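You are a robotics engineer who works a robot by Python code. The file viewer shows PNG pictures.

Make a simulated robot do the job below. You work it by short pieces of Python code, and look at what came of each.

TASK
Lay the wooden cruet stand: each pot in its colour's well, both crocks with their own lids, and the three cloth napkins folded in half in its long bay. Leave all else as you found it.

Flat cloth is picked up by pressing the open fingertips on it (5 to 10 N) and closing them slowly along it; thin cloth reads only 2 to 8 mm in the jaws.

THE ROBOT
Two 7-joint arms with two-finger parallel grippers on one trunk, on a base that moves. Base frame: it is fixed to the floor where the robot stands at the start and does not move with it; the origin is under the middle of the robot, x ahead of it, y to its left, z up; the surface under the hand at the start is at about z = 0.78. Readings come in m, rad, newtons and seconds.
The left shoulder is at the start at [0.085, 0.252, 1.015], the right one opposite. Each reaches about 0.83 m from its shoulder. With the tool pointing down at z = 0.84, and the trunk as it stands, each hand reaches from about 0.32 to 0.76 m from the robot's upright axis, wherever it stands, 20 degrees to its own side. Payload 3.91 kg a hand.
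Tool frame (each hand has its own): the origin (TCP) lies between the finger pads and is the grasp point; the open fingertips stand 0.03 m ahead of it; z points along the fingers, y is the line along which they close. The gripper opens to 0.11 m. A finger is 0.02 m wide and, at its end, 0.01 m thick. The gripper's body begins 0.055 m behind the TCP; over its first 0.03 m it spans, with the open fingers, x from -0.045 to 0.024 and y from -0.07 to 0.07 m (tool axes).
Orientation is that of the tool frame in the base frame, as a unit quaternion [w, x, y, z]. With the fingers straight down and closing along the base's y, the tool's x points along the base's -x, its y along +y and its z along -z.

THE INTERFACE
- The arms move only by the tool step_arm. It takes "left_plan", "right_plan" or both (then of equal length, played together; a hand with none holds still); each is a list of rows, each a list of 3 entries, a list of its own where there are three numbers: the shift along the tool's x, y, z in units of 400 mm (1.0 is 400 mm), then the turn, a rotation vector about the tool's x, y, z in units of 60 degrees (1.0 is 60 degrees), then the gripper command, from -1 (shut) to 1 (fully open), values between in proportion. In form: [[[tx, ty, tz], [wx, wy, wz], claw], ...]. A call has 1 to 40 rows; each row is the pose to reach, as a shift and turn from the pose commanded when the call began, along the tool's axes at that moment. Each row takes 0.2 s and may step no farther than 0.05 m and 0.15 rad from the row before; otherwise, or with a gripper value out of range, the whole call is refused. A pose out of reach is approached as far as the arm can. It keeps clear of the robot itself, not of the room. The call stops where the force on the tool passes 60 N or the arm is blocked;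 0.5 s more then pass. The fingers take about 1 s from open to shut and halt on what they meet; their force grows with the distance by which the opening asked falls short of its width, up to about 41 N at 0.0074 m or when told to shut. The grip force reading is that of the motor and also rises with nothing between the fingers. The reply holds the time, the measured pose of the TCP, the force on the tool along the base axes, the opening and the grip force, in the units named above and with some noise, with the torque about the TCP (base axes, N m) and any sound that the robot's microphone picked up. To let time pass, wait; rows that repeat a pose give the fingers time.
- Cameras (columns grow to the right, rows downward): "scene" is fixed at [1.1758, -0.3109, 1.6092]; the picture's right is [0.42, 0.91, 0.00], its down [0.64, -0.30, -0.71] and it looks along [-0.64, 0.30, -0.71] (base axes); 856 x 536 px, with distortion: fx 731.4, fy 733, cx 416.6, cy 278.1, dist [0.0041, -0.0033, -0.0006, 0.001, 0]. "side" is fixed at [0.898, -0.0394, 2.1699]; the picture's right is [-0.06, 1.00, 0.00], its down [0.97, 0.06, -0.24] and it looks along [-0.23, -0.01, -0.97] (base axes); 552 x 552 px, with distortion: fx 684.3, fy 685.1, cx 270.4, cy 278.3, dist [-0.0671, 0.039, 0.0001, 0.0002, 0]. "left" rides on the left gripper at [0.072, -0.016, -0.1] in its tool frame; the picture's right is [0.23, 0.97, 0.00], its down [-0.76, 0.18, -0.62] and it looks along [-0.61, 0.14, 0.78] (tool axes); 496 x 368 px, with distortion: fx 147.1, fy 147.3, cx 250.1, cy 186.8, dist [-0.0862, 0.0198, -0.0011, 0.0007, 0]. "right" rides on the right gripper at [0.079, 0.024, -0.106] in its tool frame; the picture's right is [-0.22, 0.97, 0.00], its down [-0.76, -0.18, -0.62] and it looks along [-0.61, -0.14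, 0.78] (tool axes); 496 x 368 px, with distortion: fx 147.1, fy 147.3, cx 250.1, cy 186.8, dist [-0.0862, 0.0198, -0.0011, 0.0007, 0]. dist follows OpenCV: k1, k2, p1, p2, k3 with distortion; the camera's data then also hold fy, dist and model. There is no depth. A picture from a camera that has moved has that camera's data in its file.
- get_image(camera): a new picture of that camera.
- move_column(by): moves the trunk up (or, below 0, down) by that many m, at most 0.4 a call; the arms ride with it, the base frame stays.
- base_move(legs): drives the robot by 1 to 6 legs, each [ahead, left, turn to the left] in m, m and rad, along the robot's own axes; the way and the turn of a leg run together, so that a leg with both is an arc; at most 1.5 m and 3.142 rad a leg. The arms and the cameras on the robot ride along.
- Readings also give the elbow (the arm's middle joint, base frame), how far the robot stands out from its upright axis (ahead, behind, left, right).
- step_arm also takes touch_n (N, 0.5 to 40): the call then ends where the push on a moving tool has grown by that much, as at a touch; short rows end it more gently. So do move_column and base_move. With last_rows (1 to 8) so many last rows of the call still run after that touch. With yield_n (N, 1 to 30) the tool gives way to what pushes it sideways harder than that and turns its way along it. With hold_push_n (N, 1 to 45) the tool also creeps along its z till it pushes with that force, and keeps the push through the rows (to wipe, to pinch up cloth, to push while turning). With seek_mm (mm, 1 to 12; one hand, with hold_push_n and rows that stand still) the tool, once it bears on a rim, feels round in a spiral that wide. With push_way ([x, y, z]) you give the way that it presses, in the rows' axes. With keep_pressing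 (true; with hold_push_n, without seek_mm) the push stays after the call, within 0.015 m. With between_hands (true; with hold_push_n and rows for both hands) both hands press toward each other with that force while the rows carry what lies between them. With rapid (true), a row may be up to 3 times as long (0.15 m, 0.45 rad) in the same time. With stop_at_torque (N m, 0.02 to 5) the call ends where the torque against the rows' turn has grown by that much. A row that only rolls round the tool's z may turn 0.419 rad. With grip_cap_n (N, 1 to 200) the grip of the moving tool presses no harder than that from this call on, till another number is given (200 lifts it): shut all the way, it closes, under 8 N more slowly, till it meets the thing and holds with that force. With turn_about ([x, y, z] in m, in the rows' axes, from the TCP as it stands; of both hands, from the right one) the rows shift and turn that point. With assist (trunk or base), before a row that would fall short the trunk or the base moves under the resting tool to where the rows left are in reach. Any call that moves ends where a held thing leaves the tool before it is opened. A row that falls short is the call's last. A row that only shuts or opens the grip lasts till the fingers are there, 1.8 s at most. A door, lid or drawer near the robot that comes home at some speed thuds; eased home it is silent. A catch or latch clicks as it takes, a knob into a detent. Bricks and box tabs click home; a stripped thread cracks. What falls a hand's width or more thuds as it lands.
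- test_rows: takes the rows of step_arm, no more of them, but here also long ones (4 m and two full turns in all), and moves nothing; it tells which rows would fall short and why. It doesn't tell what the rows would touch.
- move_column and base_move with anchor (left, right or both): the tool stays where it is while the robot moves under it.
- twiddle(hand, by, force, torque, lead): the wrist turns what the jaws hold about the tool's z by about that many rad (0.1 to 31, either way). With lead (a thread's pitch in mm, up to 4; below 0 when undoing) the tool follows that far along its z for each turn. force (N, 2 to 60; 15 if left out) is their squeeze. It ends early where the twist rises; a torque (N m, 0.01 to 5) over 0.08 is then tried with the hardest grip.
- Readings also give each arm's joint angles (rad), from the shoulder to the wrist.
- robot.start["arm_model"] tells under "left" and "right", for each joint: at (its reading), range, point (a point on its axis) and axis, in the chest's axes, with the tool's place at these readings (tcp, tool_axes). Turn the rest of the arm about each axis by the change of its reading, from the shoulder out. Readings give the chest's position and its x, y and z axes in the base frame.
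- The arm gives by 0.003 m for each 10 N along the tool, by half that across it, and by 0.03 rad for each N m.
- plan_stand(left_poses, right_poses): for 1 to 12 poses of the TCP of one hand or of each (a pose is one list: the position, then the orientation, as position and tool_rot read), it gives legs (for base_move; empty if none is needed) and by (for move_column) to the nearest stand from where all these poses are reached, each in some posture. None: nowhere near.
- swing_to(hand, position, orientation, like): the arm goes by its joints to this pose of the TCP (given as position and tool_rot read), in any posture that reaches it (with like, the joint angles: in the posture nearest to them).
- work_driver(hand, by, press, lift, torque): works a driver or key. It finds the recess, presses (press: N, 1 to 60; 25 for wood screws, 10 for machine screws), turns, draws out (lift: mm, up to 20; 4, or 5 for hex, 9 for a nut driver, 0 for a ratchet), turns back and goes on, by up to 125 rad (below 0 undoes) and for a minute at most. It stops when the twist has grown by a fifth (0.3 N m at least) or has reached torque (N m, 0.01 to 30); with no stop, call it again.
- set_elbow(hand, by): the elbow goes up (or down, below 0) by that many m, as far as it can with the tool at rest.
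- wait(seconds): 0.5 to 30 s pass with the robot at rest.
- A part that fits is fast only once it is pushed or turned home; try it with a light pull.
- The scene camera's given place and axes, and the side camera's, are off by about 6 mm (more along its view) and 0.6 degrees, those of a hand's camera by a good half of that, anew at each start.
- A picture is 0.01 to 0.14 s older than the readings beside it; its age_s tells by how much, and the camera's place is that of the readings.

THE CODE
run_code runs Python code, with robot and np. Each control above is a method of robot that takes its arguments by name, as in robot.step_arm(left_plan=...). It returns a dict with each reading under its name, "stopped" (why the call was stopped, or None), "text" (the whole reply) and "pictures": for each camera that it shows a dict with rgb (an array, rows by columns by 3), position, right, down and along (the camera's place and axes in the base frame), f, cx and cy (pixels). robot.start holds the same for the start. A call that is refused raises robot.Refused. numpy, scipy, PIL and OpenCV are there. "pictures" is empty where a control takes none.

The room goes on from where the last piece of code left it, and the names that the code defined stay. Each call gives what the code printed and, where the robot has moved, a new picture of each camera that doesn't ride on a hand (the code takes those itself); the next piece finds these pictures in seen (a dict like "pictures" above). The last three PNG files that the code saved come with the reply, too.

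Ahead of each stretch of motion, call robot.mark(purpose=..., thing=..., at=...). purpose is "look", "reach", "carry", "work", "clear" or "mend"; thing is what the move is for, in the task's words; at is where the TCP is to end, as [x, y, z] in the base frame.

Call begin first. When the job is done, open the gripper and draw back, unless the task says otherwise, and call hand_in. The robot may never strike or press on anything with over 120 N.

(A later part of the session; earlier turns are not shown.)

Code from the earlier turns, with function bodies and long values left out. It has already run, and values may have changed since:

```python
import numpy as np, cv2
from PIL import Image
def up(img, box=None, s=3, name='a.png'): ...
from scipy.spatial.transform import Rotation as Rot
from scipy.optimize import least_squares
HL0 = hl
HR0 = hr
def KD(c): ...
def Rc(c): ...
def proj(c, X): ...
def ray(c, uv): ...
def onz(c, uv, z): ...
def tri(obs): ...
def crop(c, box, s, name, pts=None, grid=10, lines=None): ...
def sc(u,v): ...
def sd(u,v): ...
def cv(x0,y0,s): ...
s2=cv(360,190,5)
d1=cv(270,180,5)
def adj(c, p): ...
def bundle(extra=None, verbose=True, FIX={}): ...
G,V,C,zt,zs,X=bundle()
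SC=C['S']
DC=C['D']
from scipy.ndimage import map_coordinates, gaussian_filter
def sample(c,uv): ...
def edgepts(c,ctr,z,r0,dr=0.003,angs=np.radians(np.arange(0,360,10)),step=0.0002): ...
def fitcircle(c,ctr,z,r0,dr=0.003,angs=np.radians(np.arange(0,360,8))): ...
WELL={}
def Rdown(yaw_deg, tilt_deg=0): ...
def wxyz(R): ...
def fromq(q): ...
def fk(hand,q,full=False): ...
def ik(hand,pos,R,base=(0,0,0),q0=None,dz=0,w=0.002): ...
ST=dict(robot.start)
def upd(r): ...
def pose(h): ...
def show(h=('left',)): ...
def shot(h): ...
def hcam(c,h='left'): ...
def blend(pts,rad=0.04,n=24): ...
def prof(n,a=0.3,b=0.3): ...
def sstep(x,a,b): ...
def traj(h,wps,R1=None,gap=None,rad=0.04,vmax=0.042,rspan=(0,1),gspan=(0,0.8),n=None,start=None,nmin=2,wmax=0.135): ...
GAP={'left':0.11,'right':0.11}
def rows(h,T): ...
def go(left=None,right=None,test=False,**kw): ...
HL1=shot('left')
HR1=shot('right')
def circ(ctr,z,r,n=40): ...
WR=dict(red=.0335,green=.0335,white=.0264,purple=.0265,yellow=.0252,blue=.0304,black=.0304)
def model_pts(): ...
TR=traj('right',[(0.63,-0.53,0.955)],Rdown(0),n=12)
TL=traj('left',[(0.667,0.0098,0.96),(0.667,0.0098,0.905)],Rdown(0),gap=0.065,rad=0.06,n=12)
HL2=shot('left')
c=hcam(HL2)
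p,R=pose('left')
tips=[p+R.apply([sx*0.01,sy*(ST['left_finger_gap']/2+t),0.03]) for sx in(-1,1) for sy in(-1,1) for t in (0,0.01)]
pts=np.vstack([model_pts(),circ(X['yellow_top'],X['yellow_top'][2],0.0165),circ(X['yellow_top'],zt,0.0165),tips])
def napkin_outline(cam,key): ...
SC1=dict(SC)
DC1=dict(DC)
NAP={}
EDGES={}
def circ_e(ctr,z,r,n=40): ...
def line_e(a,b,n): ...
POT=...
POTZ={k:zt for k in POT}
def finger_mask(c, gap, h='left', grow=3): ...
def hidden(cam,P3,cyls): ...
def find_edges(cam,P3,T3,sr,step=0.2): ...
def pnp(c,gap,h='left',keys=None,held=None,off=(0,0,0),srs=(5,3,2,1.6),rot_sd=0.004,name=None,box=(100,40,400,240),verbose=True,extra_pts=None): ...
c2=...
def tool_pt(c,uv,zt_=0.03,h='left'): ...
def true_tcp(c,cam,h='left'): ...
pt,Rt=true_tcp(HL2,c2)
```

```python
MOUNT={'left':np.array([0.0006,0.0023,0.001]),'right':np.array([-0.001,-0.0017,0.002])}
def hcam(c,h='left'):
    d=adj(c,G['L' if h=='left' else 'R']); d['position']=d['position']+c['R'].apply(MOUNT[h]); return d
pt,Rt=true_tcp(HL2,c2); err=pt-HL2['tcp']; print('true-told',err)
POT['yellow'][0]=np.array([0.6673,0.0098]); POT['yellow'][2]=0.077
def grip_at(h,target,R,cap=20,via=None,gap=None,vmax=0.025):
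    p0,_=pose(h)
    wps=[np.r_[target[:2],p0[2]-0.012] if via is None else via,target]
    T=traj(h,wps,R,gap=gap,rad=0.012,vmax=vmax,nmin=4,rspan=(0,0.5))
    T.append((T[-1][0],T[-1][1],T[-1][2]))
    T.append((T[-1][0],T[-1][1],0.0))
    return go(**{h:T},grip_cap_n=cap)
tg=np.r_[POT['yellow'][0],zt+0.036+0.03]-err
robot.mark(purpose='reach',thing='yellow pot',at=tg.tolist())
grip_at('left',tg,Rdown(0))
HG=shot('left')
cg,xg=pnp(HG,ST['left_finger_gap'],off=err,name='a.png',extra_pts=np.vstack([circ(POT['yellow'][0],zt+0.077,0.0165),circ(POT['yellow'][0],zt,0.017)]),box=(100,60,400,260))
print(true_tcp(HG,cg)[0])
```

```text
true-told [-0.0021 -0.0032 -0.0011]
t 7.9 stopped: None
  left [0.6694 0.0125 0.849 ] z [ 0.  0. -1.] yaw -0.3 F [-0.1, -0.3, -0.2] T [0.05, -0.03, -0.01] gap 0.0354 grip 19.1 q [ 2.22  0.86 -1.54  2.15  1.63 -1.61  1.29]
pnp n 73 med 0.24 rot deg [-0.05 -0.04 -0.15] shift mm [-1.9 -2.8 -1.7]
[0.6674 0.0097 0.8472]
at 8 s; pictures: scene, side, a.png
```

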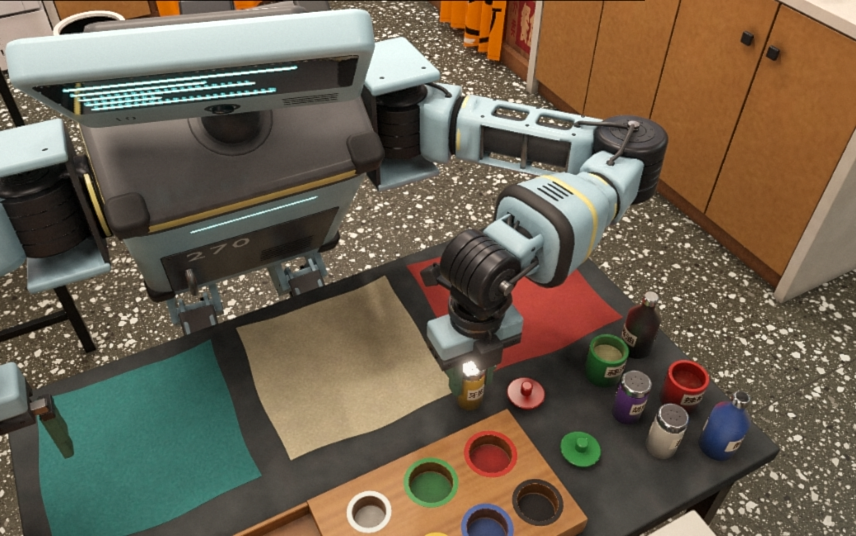

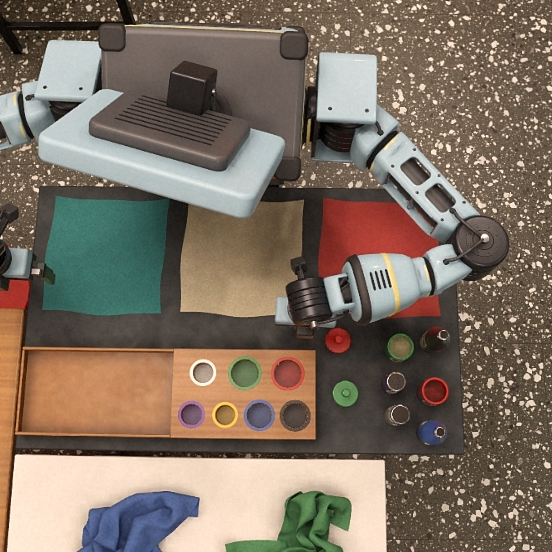

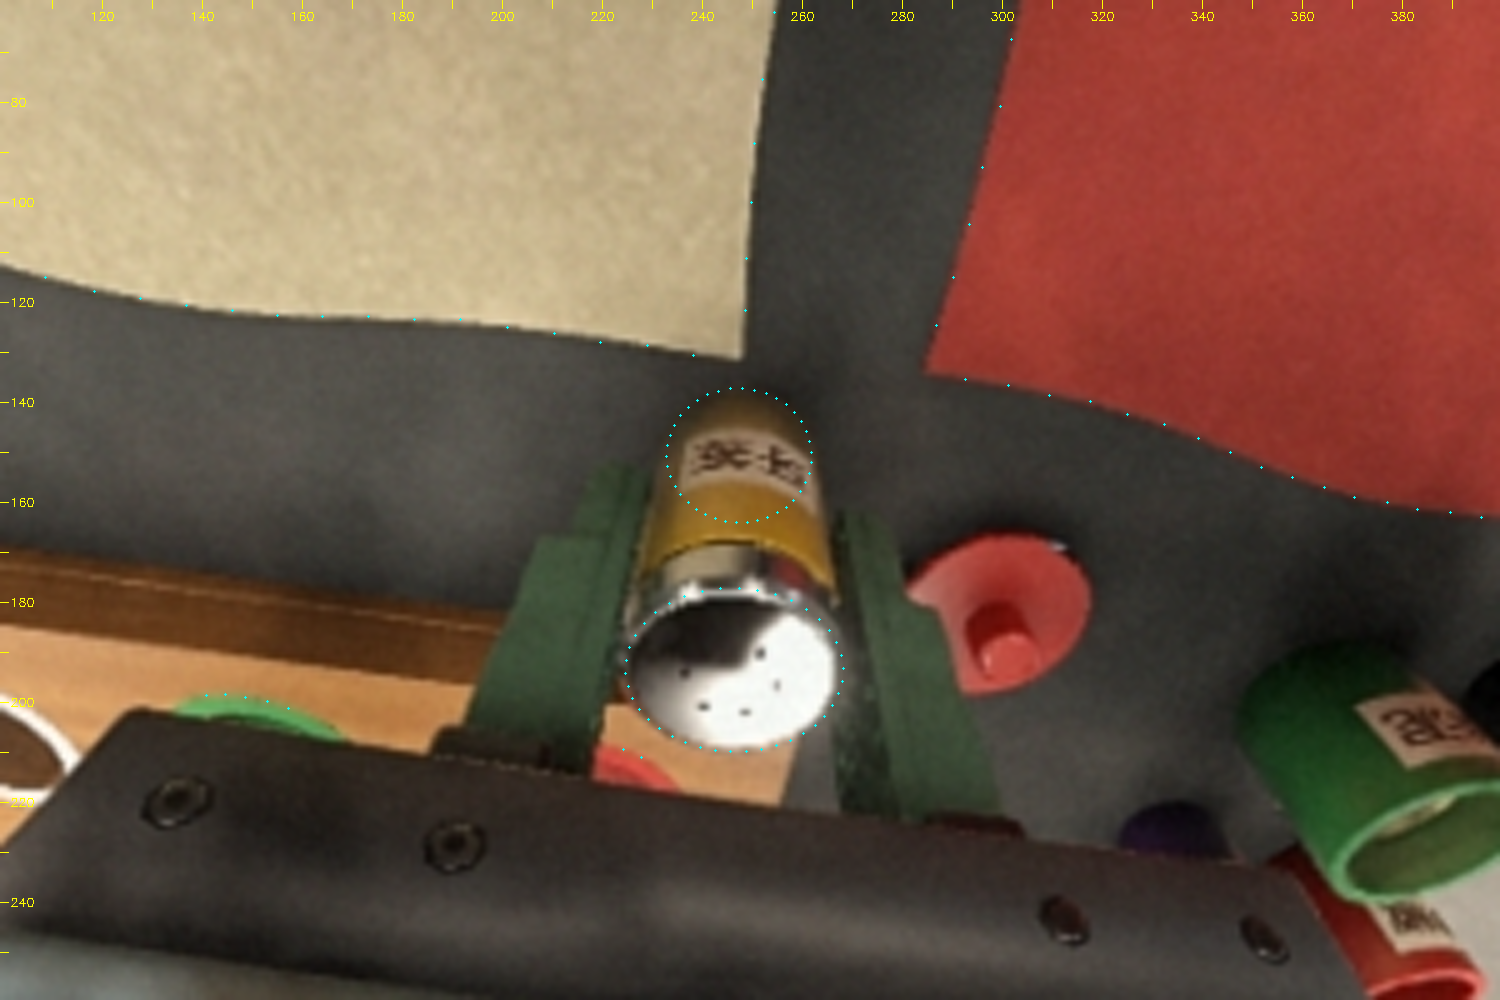

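```python
def ring_report(c,cam,k,held_r,hb,name='a.png',box=(120,50,380,250)):
    pt,Rt=true_tcp(c,cam); b=pt+Rt.apply([HOLD[0],HOLD[1],hb])
    print('true tcp',pt,'tilt',Rt.as_matrix()[:,2].round(4),'bottom',b,'well-bottom mm',((WELL[k]-b[:2])*1000).round(1))
    return b
HOLD=[0,0]
err=np.array([-0.002,-0.003,-0.0015])
w=np.r_[WELL['yellow'],0]-err*[1,1,0]
p0,_=pose('left')
robot.mark(purpose='carry',thing='yellow pot',at=[w[0],w[1],0.856])
T=traj('left',[p0+[0,0,0.07],w+[0,0,0.919],w+[0,0,0.892]],Rdown(0),rad=[0.035,0.025])
go(T,test=True)
go(T)
HH=shot('left')
pt=HH['tcp']+err
ch,xh=pnp(HH,ST['left_finger_gap'],off=err,held=('yellow',(pt,0.021,pt[2]-0.068,pt[2]+0.012)),name='a.png',box=(100,20,400,240))
b=ring_report(HH,ch,'yellow',0.018,0.0665)
```

```text
TEST every row is in reach
t 10.4 stopped: None
  left [ 0.8589 -0.13    0.8909] z [ 0.    -0.004 -1.   ] yaw 0.2 F [0.2, 0.0, -0.5] T [0.0, 0.03, 0.0] gap 0.0354 grip 18.3 q [ 2.28  0.17 -1.53  1.08  1.63 -1.67  0.92]
pnp n 246 med 0.2 rot deg [-0.08  0.18 -0.15] shift mm [-3.  -2.8 -2.2]
true tcp [ 0.8558 -0.1332  0.8886] tilt [-0.0012 -0.0051 -1.    ] bottom [ 0.8557 -0.1336  0.8221] well-bottom mm [ 0.2 -1.1]
at 10 s; pictures: scene, side, a.png
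```

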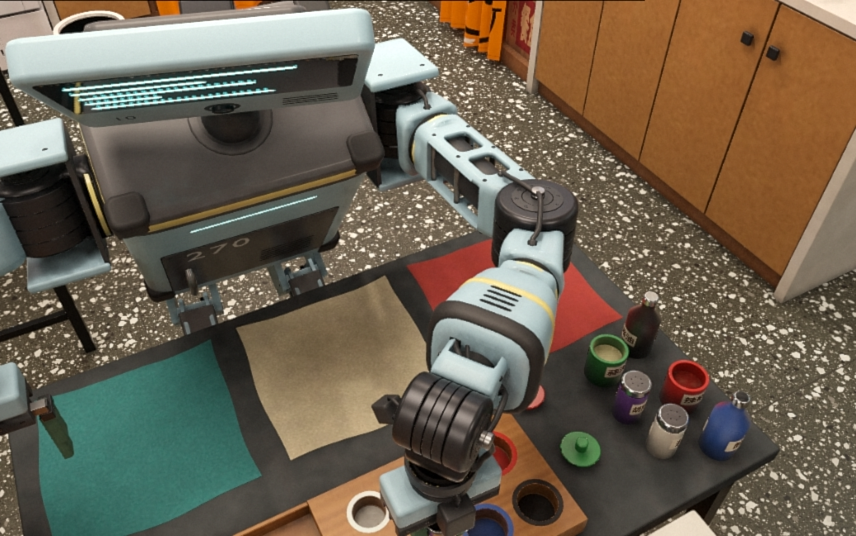

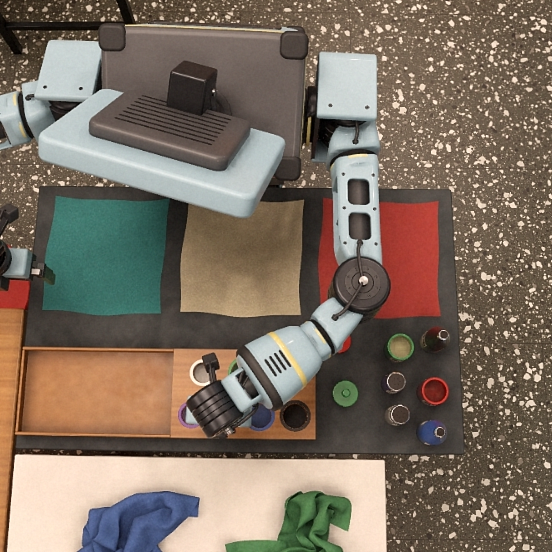

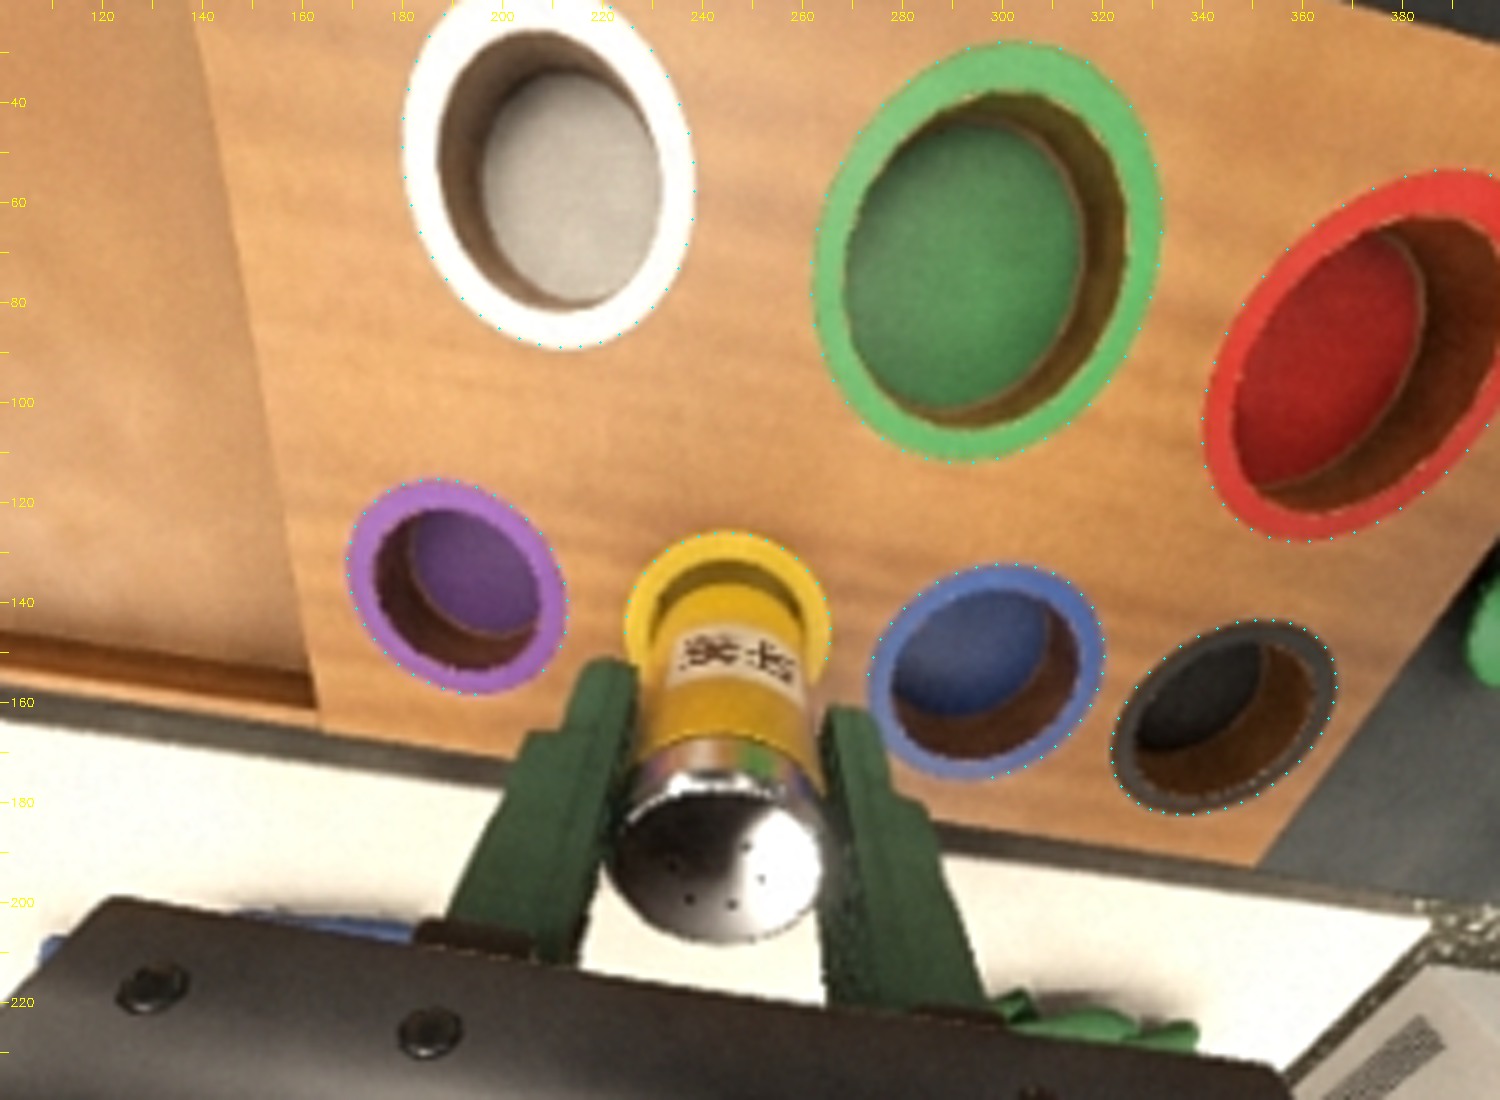

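```python
def screws(c):
    g=c['rgb'].astype(float).mean(2); out=[]
    ref=HG['rgb'].astype(float).mean(2)
    for (u,v) in ((136,220),(191,229),(312,243),(352,247)):
        t=ref[v-8:v+9,u-10:u+11].astype(np.float32); s=g[v-18:v+19,u-20:u+21].astype(np.float32)
        t=t-gaussian_filter(t,3); s=s-gaussian_filter(s,3)
        m=cv2.matchTemplate(s,t,cv2.TM_CCOEFF_NORMED); m=cv2.resize(m,None,fx=10,fy=10,interpolation=cv2.INTER_CUBIC)
        j,i=np.unravel_index(np.argmax(m),m.shape); out.append(((i+.5)/10-.5-10,(j+.5)/10-.5-10))
    return np.round(out,1)
for n,c in dict(HL0=HL0,HL1=HL1,HL2=HL2,HG=HG,HH=HH).items():
    print(n,c['age_s'],screws(c).tolist(), c['R'].inv().apply(c['position']-c['tcp']))
for i in range(3):
    c=shot('left'); print(c['age_s'],screws(c).tolist(),c['position'])
    cc,xx=pnp(c,ST['left_finger_gap'],off=err,held=('yellow',(pt,0.021,pt[2]-0.068,pt[2]+0.012)))
a=crop(HG,(100,120,400,260),5,None); b_=crop(c,(100,120,400,260),5,None); Image.fromarray(np.vstack([a,b_])).save('a.png')
```

```text
HL0 0.053 [[2.7, -1.8], [2.8, -1.2], [2.8, -1.1], [2.2, -0.9]] [ 0.0712 -0.0161 -0.0998]
HL1 0.047 [[1.9, -2.6], [2.2, -2.1], [1.8, -1.8], [1.6, -1.7]] [ 0.0713 -0.0156 -0.0999]
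HL2 0.047 [[-0.9, -1.1], [-0.9, -1.1], [-0.9, -0.9], [-1.1, -0.9]] [ 0.0719 -0.0145 -0.0999]
HG 0.03 [[0.1, -0.1], [0.1, -0.1], [-0.1, 0.1], [-0.1, -0.1]] [ 0.0723 -0.0147 -0.0994]
HH 0.047 [[-4.8, -3.0], [-5.2, -2.8], [-4.6, -2.2], [-4.2, -1.9]] [ 0.0719 -0.0131 -0.1003]
0.047 [[-5.0, -3.0], [-5.0, -2.8], [-4.6, -2.2], [-4.0, -1.8]] [ 0.7871 -0.143   0.9913]
pnp n 246 med 0.19 rot deg [-0.09  0.19 -0.15] shift mm [-3.  -2.8 -2.2]
0.047 [[-5.0, -3.0], [-5.0, -2.8], [-4.4, -2.1], [-4.2, -1.9]] [ 0.7871 -0.143   0.9913]
pnp n 246 med 0.19 rot deg [-0.07  0.16 -0.16] shift mm [-3.  -2.9 -2.3]
0.047 [[-4.8, -2.8], [-5.0, -2.8], [-4.6, -2.1], [-4.2, -1.9]] [ 0.7871 -0.143   0.9913]
pnp n 246 med 0.19 rot deg [-0.08  0.16 -0.17] shift mm [-3.  -2.9 -2.2]
at 10 s; pictures: a.png
```

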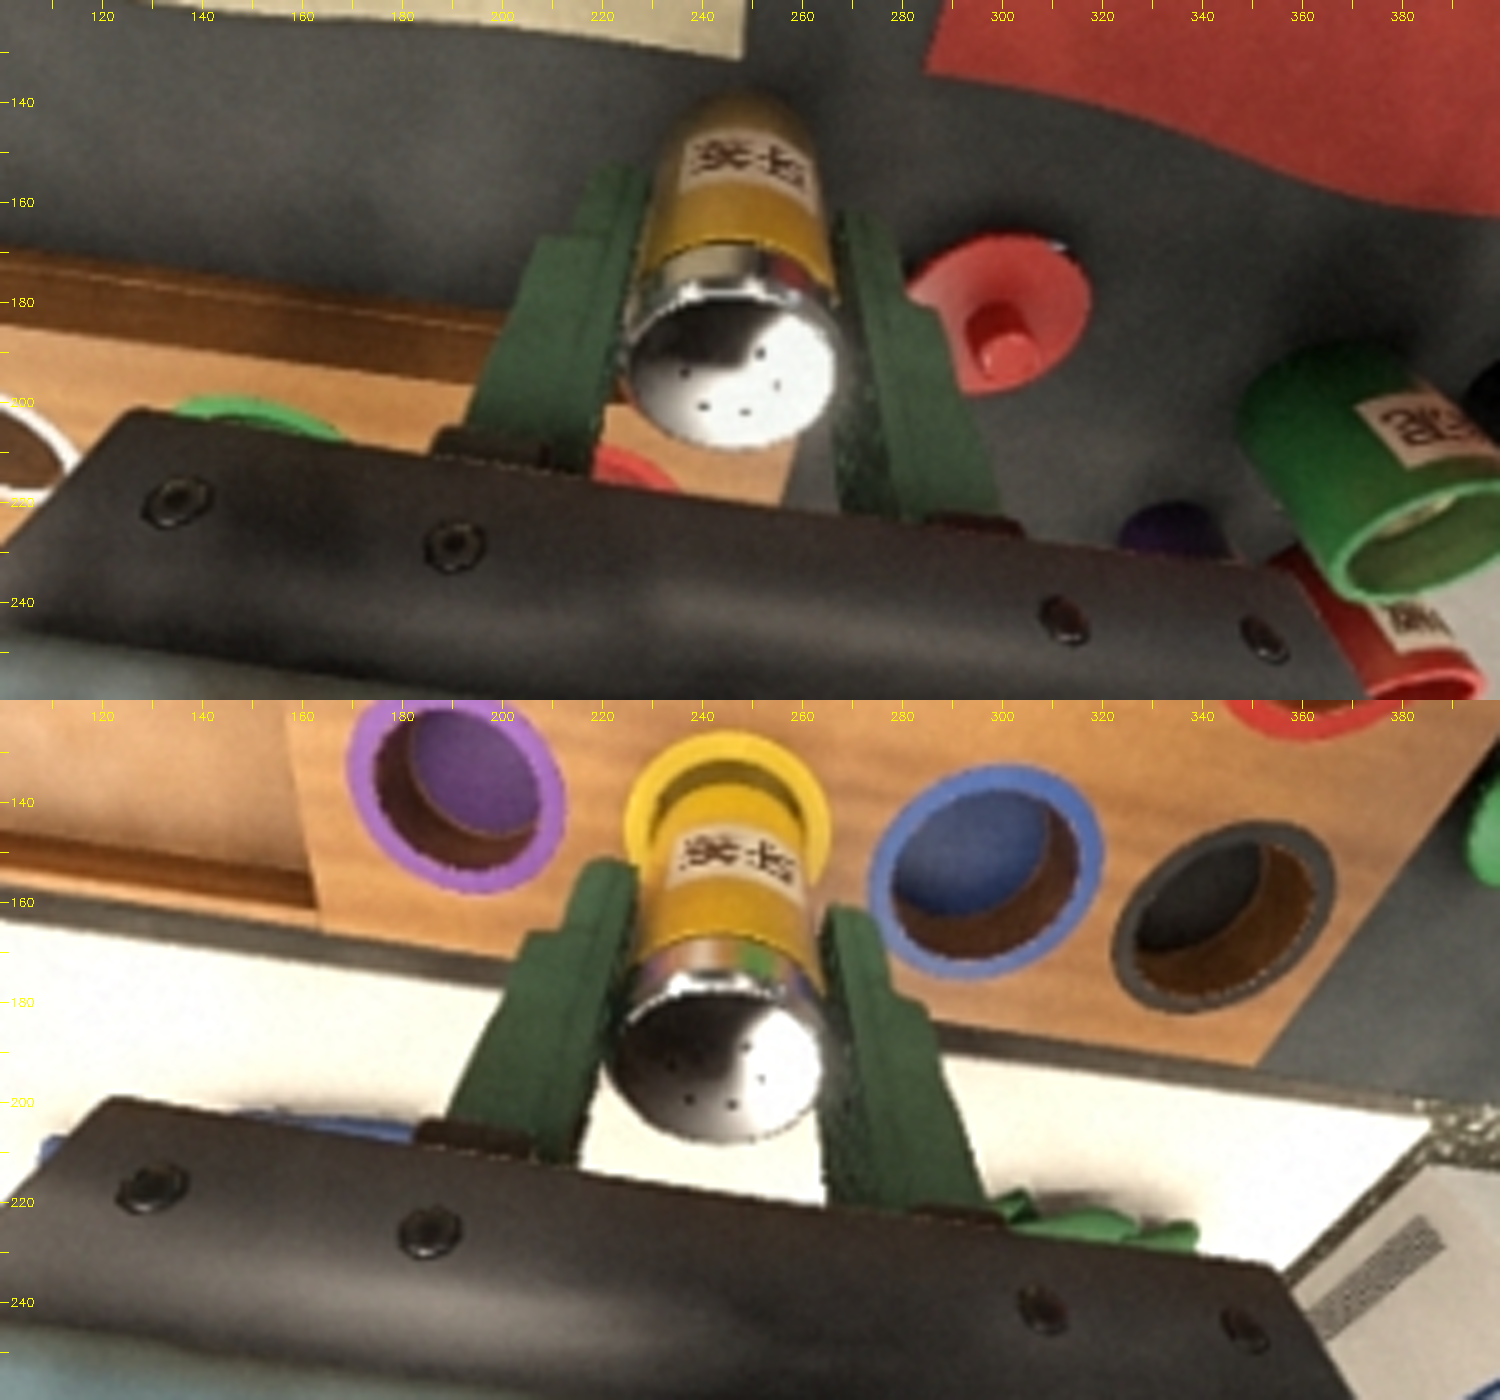

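```python
def foot_check(c,cam,k,r,hb,name='a.png',rw=None):
    pt,Rt=true_tcp(c,cam); b=pt+Rt.apply([HOLD[0],HOLD[1],hb])
    d=cam['position'][:2]-b[:2]; a0=np.arctan2(d[1],d[0]); angs=a0+np.radians(np.linspace(-70,70,29))
    P3=np.c_[b[0]+r*np.cos(angs),b[1]+r*np.sin(angs),np.full(len(angs),b[2])]; T3=np.c_[-np.sin(angs),np.cos(angs),0*angs]
    e,n,ok=find_edges(cam,P3,T3,2.2)
    s=least_squares(lambda x:((proj(cam,P3[ok]+[x[0],x[1],0])-e[ok])*n[ok]).sum(1),[0,0],loss='cauchy',f_scale=0.4,x_scale=0.001)
    print('foot seen off model by mm',(s.x*1000).round(1),'n',ok.sum(),'res',np.median(np.abs(s.fun)).round(2))
    u,v=proj(cam,b)[0].astype(int)
    pts=[P3,circ(WELL[k],zs,WR[k])]
    crop(c,(u-55,v-45,u+55,v+65),9,name,proj(cam,np.vstack(pts)))
    return s.x
foot_check(HH,ch,'yellow',0.0178,0.0665)
for k in('white','green','purple','blue'):
    print(k,'inner',fitcircle(ch,WELL[k],zs,WR[k]-0.006,0.002))
for k in ('white','green'):
    for z in (0.786,0.788,0.790,0.792):
        print(k,z,fitcircle(ch,WELL[k],z,WR[k]-0.0065,0.003,np.radians(np.arange(190,300,5) if k=='white' else np.arange(40,150,5))))
```

```text
foot seen off model by mm [ 1.3 -0.2] n 29 res 0.08
white inner (array([ 0.7762, -0.184 ]), np.float64(0.020325160142556854), np.float64(0.00013950433113192024), 45)
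green inner (array([ 0.7726, -0.1015]), np.float64(0.026989852391101507), np.float64(0.00021092619138701274), 45)
purple inner (array([ 0.8587, -0.2005]), np.float64(0.020019519092164356), np.float64(0.00022750774150572022), 45)
blue inner (array([ 0.8529, -0.0681]), np.float64(0.024072012091395596), np.float64(0.00023659631620353818), 45)
white 0.786 (array([ 0.7767, -0.1844]), np.float64(0.01972844352673538), np.float64(0.00011736187431938474), 22)
white 0.788 (array([ 0.7767, -0.184 ]), np.float64(0.019561000107458575), np.float64(0.00011736185428781196), 22)
white 0.79 (array([ 0.7769, -0.1835]), np.float64(0.019469245640499604), np.float64(0.00010590859534724004), 22)
white 0.792 (array([ 0.7769, -0.1831]), np.float64(0.019323413532539937), np.float64(0.000127737512682522), 22)
green 0.786 (array([ 0.7722, -0.1   ]), np.float64(0.0278414310887303), np.float64(0.00015252788114362447), 22)
green 0.788 (array([ 0.7723, -0.1004]), np.float64(0.02746436772367639), np.float64(0.00011673289621541309), 22)
green 0.79 (array([ 0.7724, -0.1007]), np.float64(0.027113486506782584), np.float64(0.00014159194605558293), 22)
green 0.792 (array([ 0.7725, -0.1012]), np.float64(0.026882193182579586), np.float64(0.00015273105870197367), 22)
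at 10 s; pictures: a.png
```

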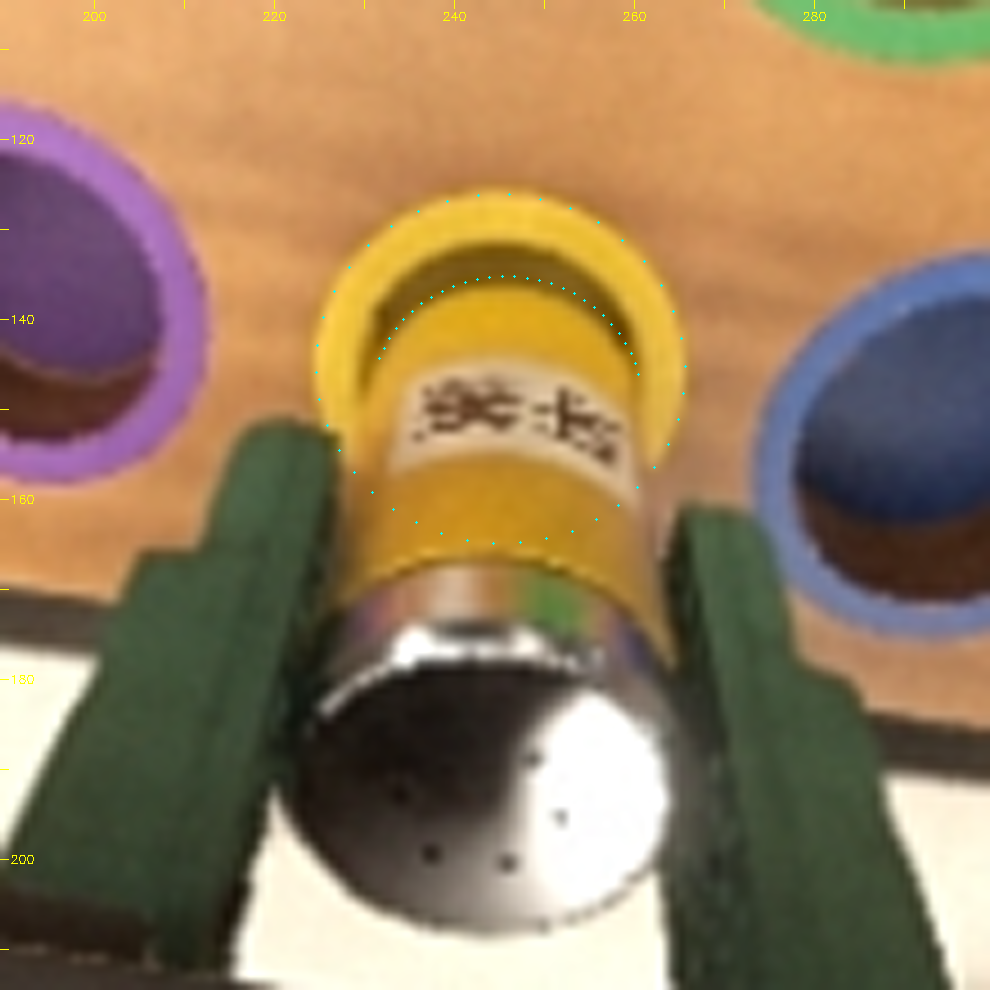

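```python
def lower(h,dxy,dz,touch=5,R=None):
    p0,R0=pose(h); d=np.array([dxy[0],dxy[1],0])
    n=max(3,int(np.ceil(dz/0.005))); T=[]
    for i in range(1,n+1):
        T.append((p0+d*min(1,i/1.0)+[0,0,-dz*i/n if i>1 else -0.003],R0 if R is None else R,GAP[h]))
    return go(**{h:T},touch_n=touch)
robot.mark(purpose='carry',thing='yellow pot',at=[0.8588,-0.131,0.856])
r=lower('left',(-0.0002,-0.001),0.040)
print(r['text'][:300])
c=shot('left'); crop(c,(150,80,350,240),5,'a.png')
```

```text
t 12.6 stopped: stopped in row 8 (left hand): the force on the tool changed by as much as was asked; the commanded pose now lies on the row's line, as far along as the tool got
  left [ 0.8583 -0.1319  0.8622] z [ 0.    -0.004 -1.   ] yaw 0.2 F [-0.1, 0.0, 0.5] T [-0.01, 0.0, 0.0] gap 0.0354 grip 19.0 q [ 2.25  0.18 -1.57  1.09  1.62 -1.61  0.92]
  >> stopped in row 8 (left hand): the force on the tool changed by as much as was asked; the commanded pose now lies on the row's line, as far along as the tool got
clock: 12.6
left_position: [0.8583, -0.1319, 0.8622]
left_tool_rot: [0.0, -0.002, 1.0, -0.002]
left_wrist_force: [-0.1, 0.0, 0.5]
left_wrist_torque: [-0.01, 0.0, 0.0]
left_finger_gap: 0.0354
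left_grip_force: 19.0
left_joint angles: [2.246, 0.176, -1.567, 1.094, 1.623, -1.613, 0.925]
left_elbow: [0.6
at 13 s; pictures: scene, side, a.png
```

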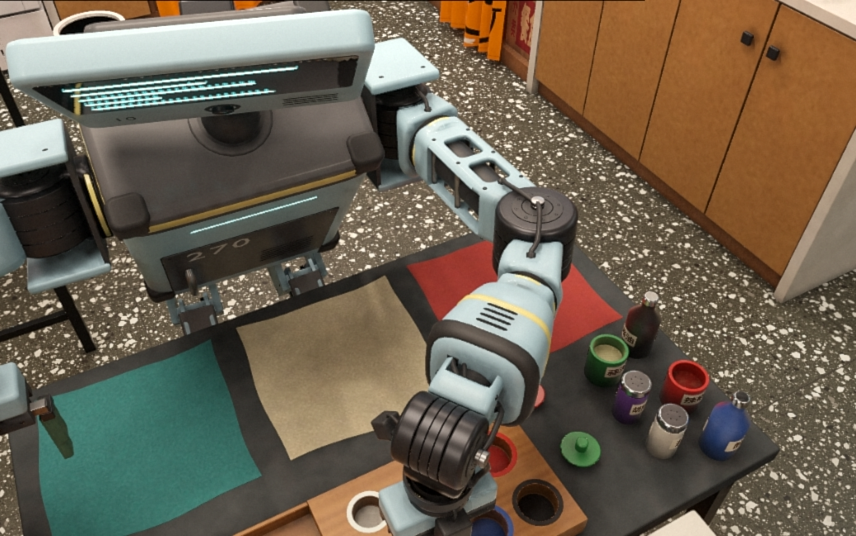

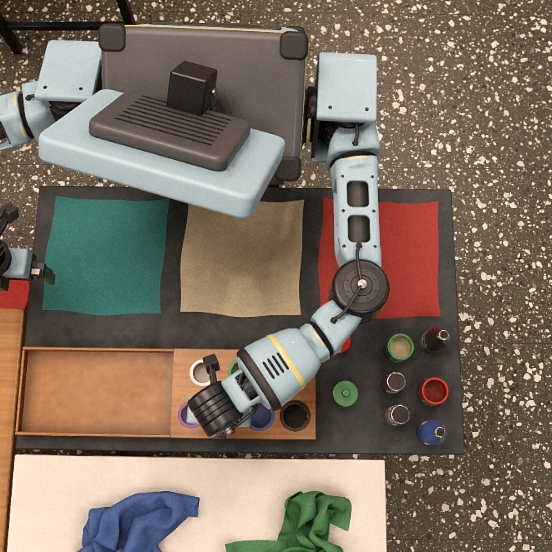

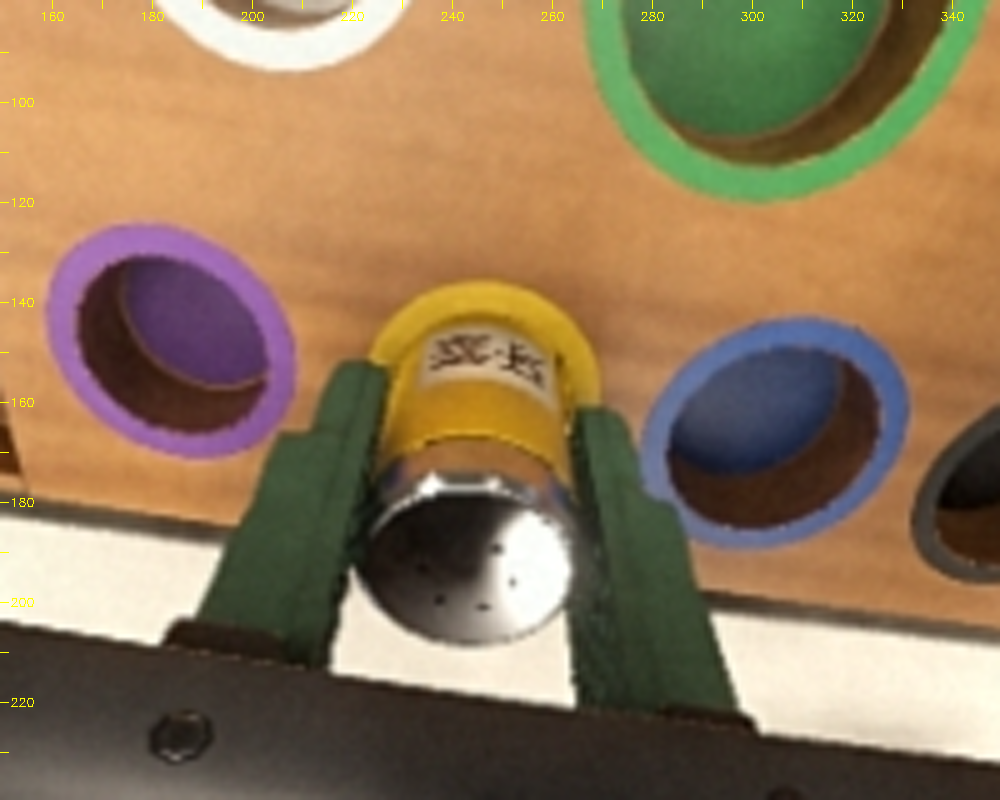

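```python
ZF=0.7935
def release(h,gap):
    p0,R0=pose(h)
    return [(p0,R0,gap)],(p0,R0,gap)
def placed(k):
    POT[k][0]=WELL[k].copy(); POTZ[k]=ZF
def leave_and_reach(k_done,k_next,rel_gap,next_gap,hover,Rn,ztravel,h='left',rspan=(0.2,0.85),mid=None):
    p0,R0=pose(h)
    robot.mark(purpose='clear',thing=k_done,at=(p0).tolist())
    go(**{h:[(p0,R0,rel_gap)]})
    p0,R0=pose(h)
    robot.mark(purpose='reach',thing=k_next,at=list(map(float,hover)))
    wps=[np.r_[p0[:2],ztravel]]+(mid or [])+[np.r_[hover[:2],ztravel],hover]
    rad=[0.022]+[0.05]*len(mid or [])+[0.025]
    T=traj(h,wps,Rn,gap=next_gap,rad=rad,rspan=rspan,gspan=(0.3,0.8))
    r=go(**{h:T},test=True)
    assert 'every row' in r['text']
    return go(**{h:T})
placed('yellow')
err=np.array([-0.002,-0.003,-0.0015])
leave_and_reach('yellow pot','purple pot',0.050,0.056,np.r_[POT['purple'][0],0.900]-err,Rdown(0),0.93)
def hover_pick(k,r_top,name='a.png'):
    c=shot('left')
    cam,x=pnp(c,ST['left_finger_gap'],off=err)
    pt,Rt=true_tcp(c,cam); e=pt-c['tcp']; print('true tcp',pt,'err',e)
    ztop=zt+POT[k][2]
    f=fitcircle(cam,POT[k][0],ztop,r_top,0.003); print('top fit',f,'model',POT[k][0])
    pts=[circ(POT[j][0],POTZ[j]+POT[j][2],POT[j][1] if j not in('black','blue') else 0.009) for j in POT]+[circ(POT[k][0],zt,POT[k][1])]
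    crop(c,(120,60,400,250),5,name,proj(cam,np.vstack(pts)))
    return c,cam,e
c,cam,e=hover_pick('purple',0.018)
```

```text
t 13.2 stopped: None
  left [ 0.8582 -0.1319  0.8621] z [ 0.    -0.004 -1.   ] yaw 0.2 F [-0.1, 0.1, 0.0] T [-0.01, -0.01, -0.01] gap 0.0502 grip 0.1 q [ 2.25  0.18 -1.57  1.1   1.62 -1.61  0.92]
TEST every row is in reach
t 16.3 stopped: None
  left [0.7789 0.1947 0.9028] z [-0.002  0.002 -1.   ] yaw 0.1 F [0.1, 0.1, 0.1] T [-0.01, 0.0, 0.02] gap 0.0564 grip 0.0 q [ 2.3   1.04 -1.5   1.61  1.64 -1.74  0.59]
pnp n 135 med 0.19 rot deg [-0.03  0.08 -0.22] shift mm [-1.6 -3.4 -1.7]
true tcp [0.7772 0.1911 0.9011] err [-0.0017 -0.0036 -0.0017]
top fit (array([0.7767, 0.1909]), np.float64(0.017590771517167664), np.float64(0.0006229927558842099), 45) model [0.7771 0.1911]
at 16 s; pictures: scene, side, a.png
```

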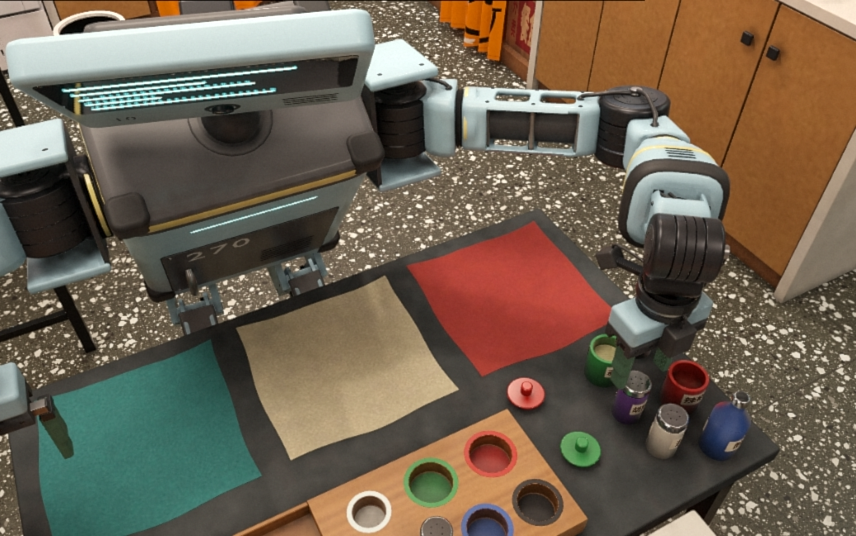

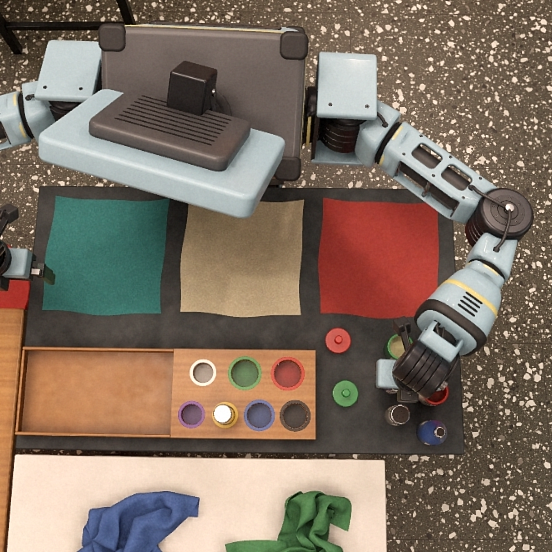

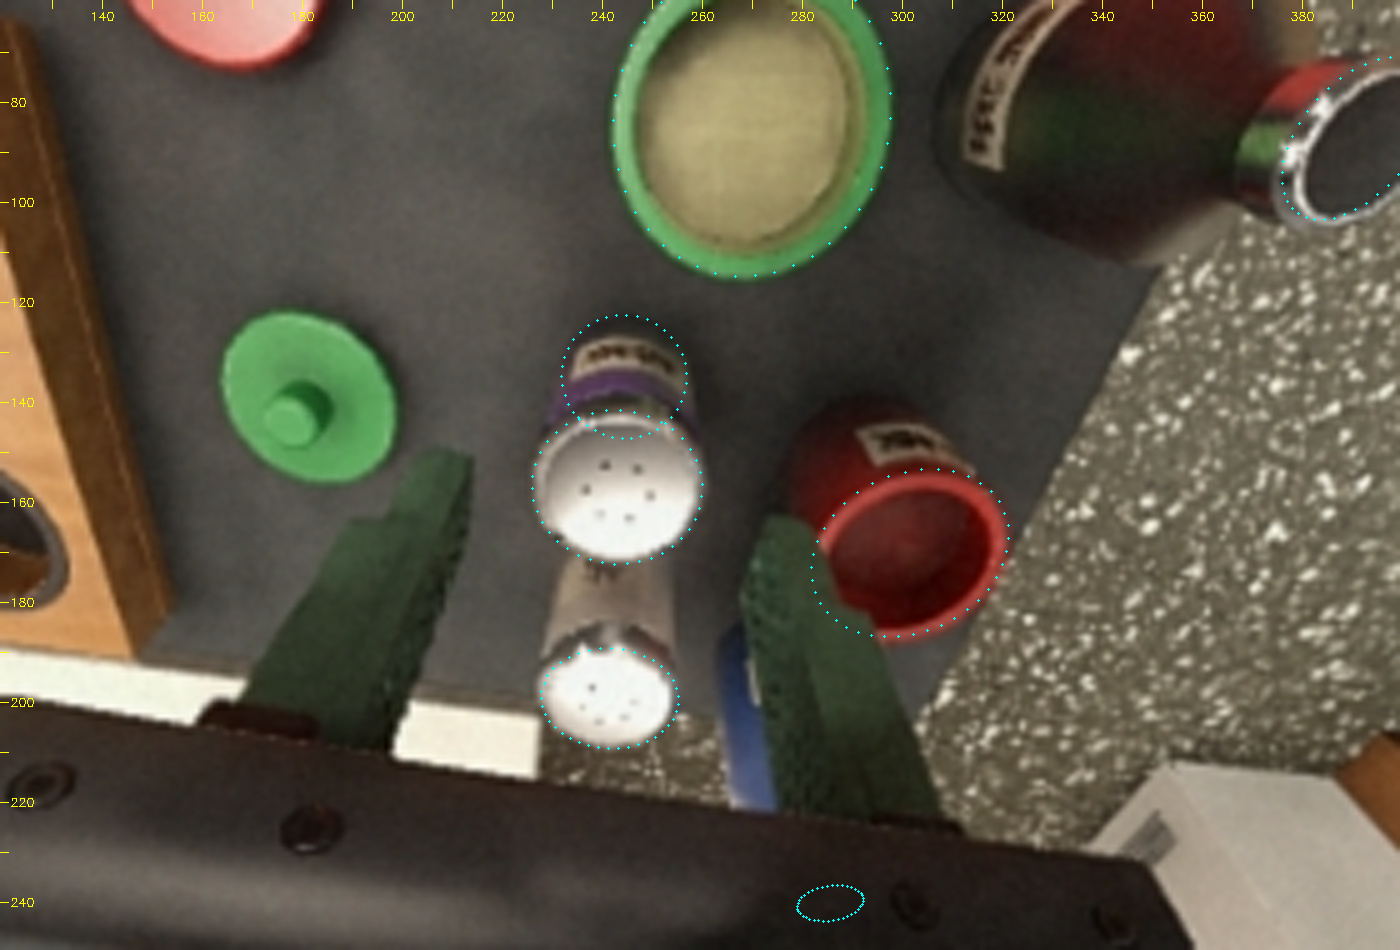

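```python
f=fitcircle(cam,POT['green'][0],zt+0.054,0.026,0.002); print('green',f)
f=fitcircle(cam,POT['red'][0],zt+0.054,0.026,0.0025,np.radians(np.arange(0,260,6))); print('red',f)
f=fitcircle(cam,X['green_lid'],0.788,0.0255,0.0025); print('green lid',f)
EDGES['rim_green']=circ_e(fitcircle(cam,POT['green'][0],zt+0.054,0.026,0.002)[0],zt+0.054,0.026)
def pick(k,label,e,tip_h,R,cap=20):
    tg=np.r_[POT[k][0],zt+tip_h+0.03]-e
    robot.mark(purpose='reach',thing=label,at=tg.tolist())
    grip_at('left',tg,R,cap)
    global HB,HOLD
    p,Rr=pose('left'); HB=p[2]+e[2]-zt
    o=Rr.inv().apply(np.r_[POT[k][0]-(p+e)[:2],0]); HOLD=[o[0],0]
    print('HB',HB,'pot in tool',o)
    EDGES.pop('rim_'+k,None)
def carry(k,label,R,ztravel,mid=None,rspan=(0.2,0.8),clear=0.010,rad0=0.035):
    p0,R0=pose('left'); w=np.r_[WELL[k],0]-err*[1,1,0]
    zh=zs+clear+HB-err[2]
    robot.mark(purpose='carry',thing=label,at=[w[0],w[1],ZF+HB-err[2]])
    wps=[np.r_[p0[:2],ztravel]]+(mid or [])+[w+[0,0,ztravel],w+[0,0,zh]]
    T=traj('left',wps,R,rad=[rad0]+[0.06]*len(mid or [])+[0.025],rspan=rspan)
    r=go(T,test=True); assert 'every row' in r['text']
    go(T)
    return hover_place(k)
def hover_place(k):
    c=shot('left'); pt=c['tcp']+err; rr=ST['left_finger_gap']/2
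    cam,x=pnp(c,ST['left_finger_gap'],off=err,held=(k,(pt,rr+0.003,pt[2]-HB-0.002,pt[2]-HB+POT[k][2]+0.002)),name='a.png',box=(80,20,420,240))
    b=ring_report(c,cam,k,rr,HB)
    foot_check(c,cam,k,rr,HB,name='b.png')
    return WELL[k]-b[:2], b[2]
POT['purple'][0]=np.array([0.7771,0.191])
pick('purple','purple pot',e,0.034,Rdown(0))
assert 0.033<ST['left_finger_gap']<0.04
dxy,zb=carry('purple','purple pot',Rdown(-45),0.958)
```

```text
green (array([0.707 , 0.2026]), np.float64(0.026021609886860503), np.float64(0.00011889529386450144), 45)
red (array([0.7879, 0.2711]), np.float64(0.02426311827717327), np.float64(0.0007730403009788374), 44)
green lid (array([0.8004, 0.1006]), np.float64(0.02564712365398271), np.float64(0.0002771644981562165), 45)
t 18.6 stopped: None
  left [0.7787 0.1941 0.8475] z [-0.     0.004 -1.   ] yaw 0.1 F [0.1, 0.0, 0.2] T [-0.02, 0.03, -0.01] gap 0.0374 grip 19.6 q [ 2.19  1.05 -1.53  1.64  1.58 -1.62  0.59]
HB 0.06417005485326599 pot in tool [-0.0001  0.0005  0.    ]
TEST every row is in reach
t 22.5 stopped: None
  left [ 0.8596 -0.1973  0.889 ] z [-0.002 -0.004 -1.   ] yaw -45.3 F [0.0, -0.4, -1.1] T [0.06, 0.0, -0.01] gap 0.0374 grip 19.9 q [ 2.25 -0.04 -1.5   0.86  1.59 -1.67  0.11]
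pnp n 161 med 0.2 rot deg [-0.05  0.36 -0.02] shift mm [-2.3 -2.5 -2.1]
true tcp [ 0.8568 -0.2004  0.8868] tilt [-0.0049 -0.0072 -1.    ] bottom [ 0.8565 -0.2009  0.8227] well-bottom mm [2.5 0.5]
foot seen off model by mm [ 0.5 -0.2] n 29 res 0.13
at 22 s; pictures: scene, side, a.png, b.png
```

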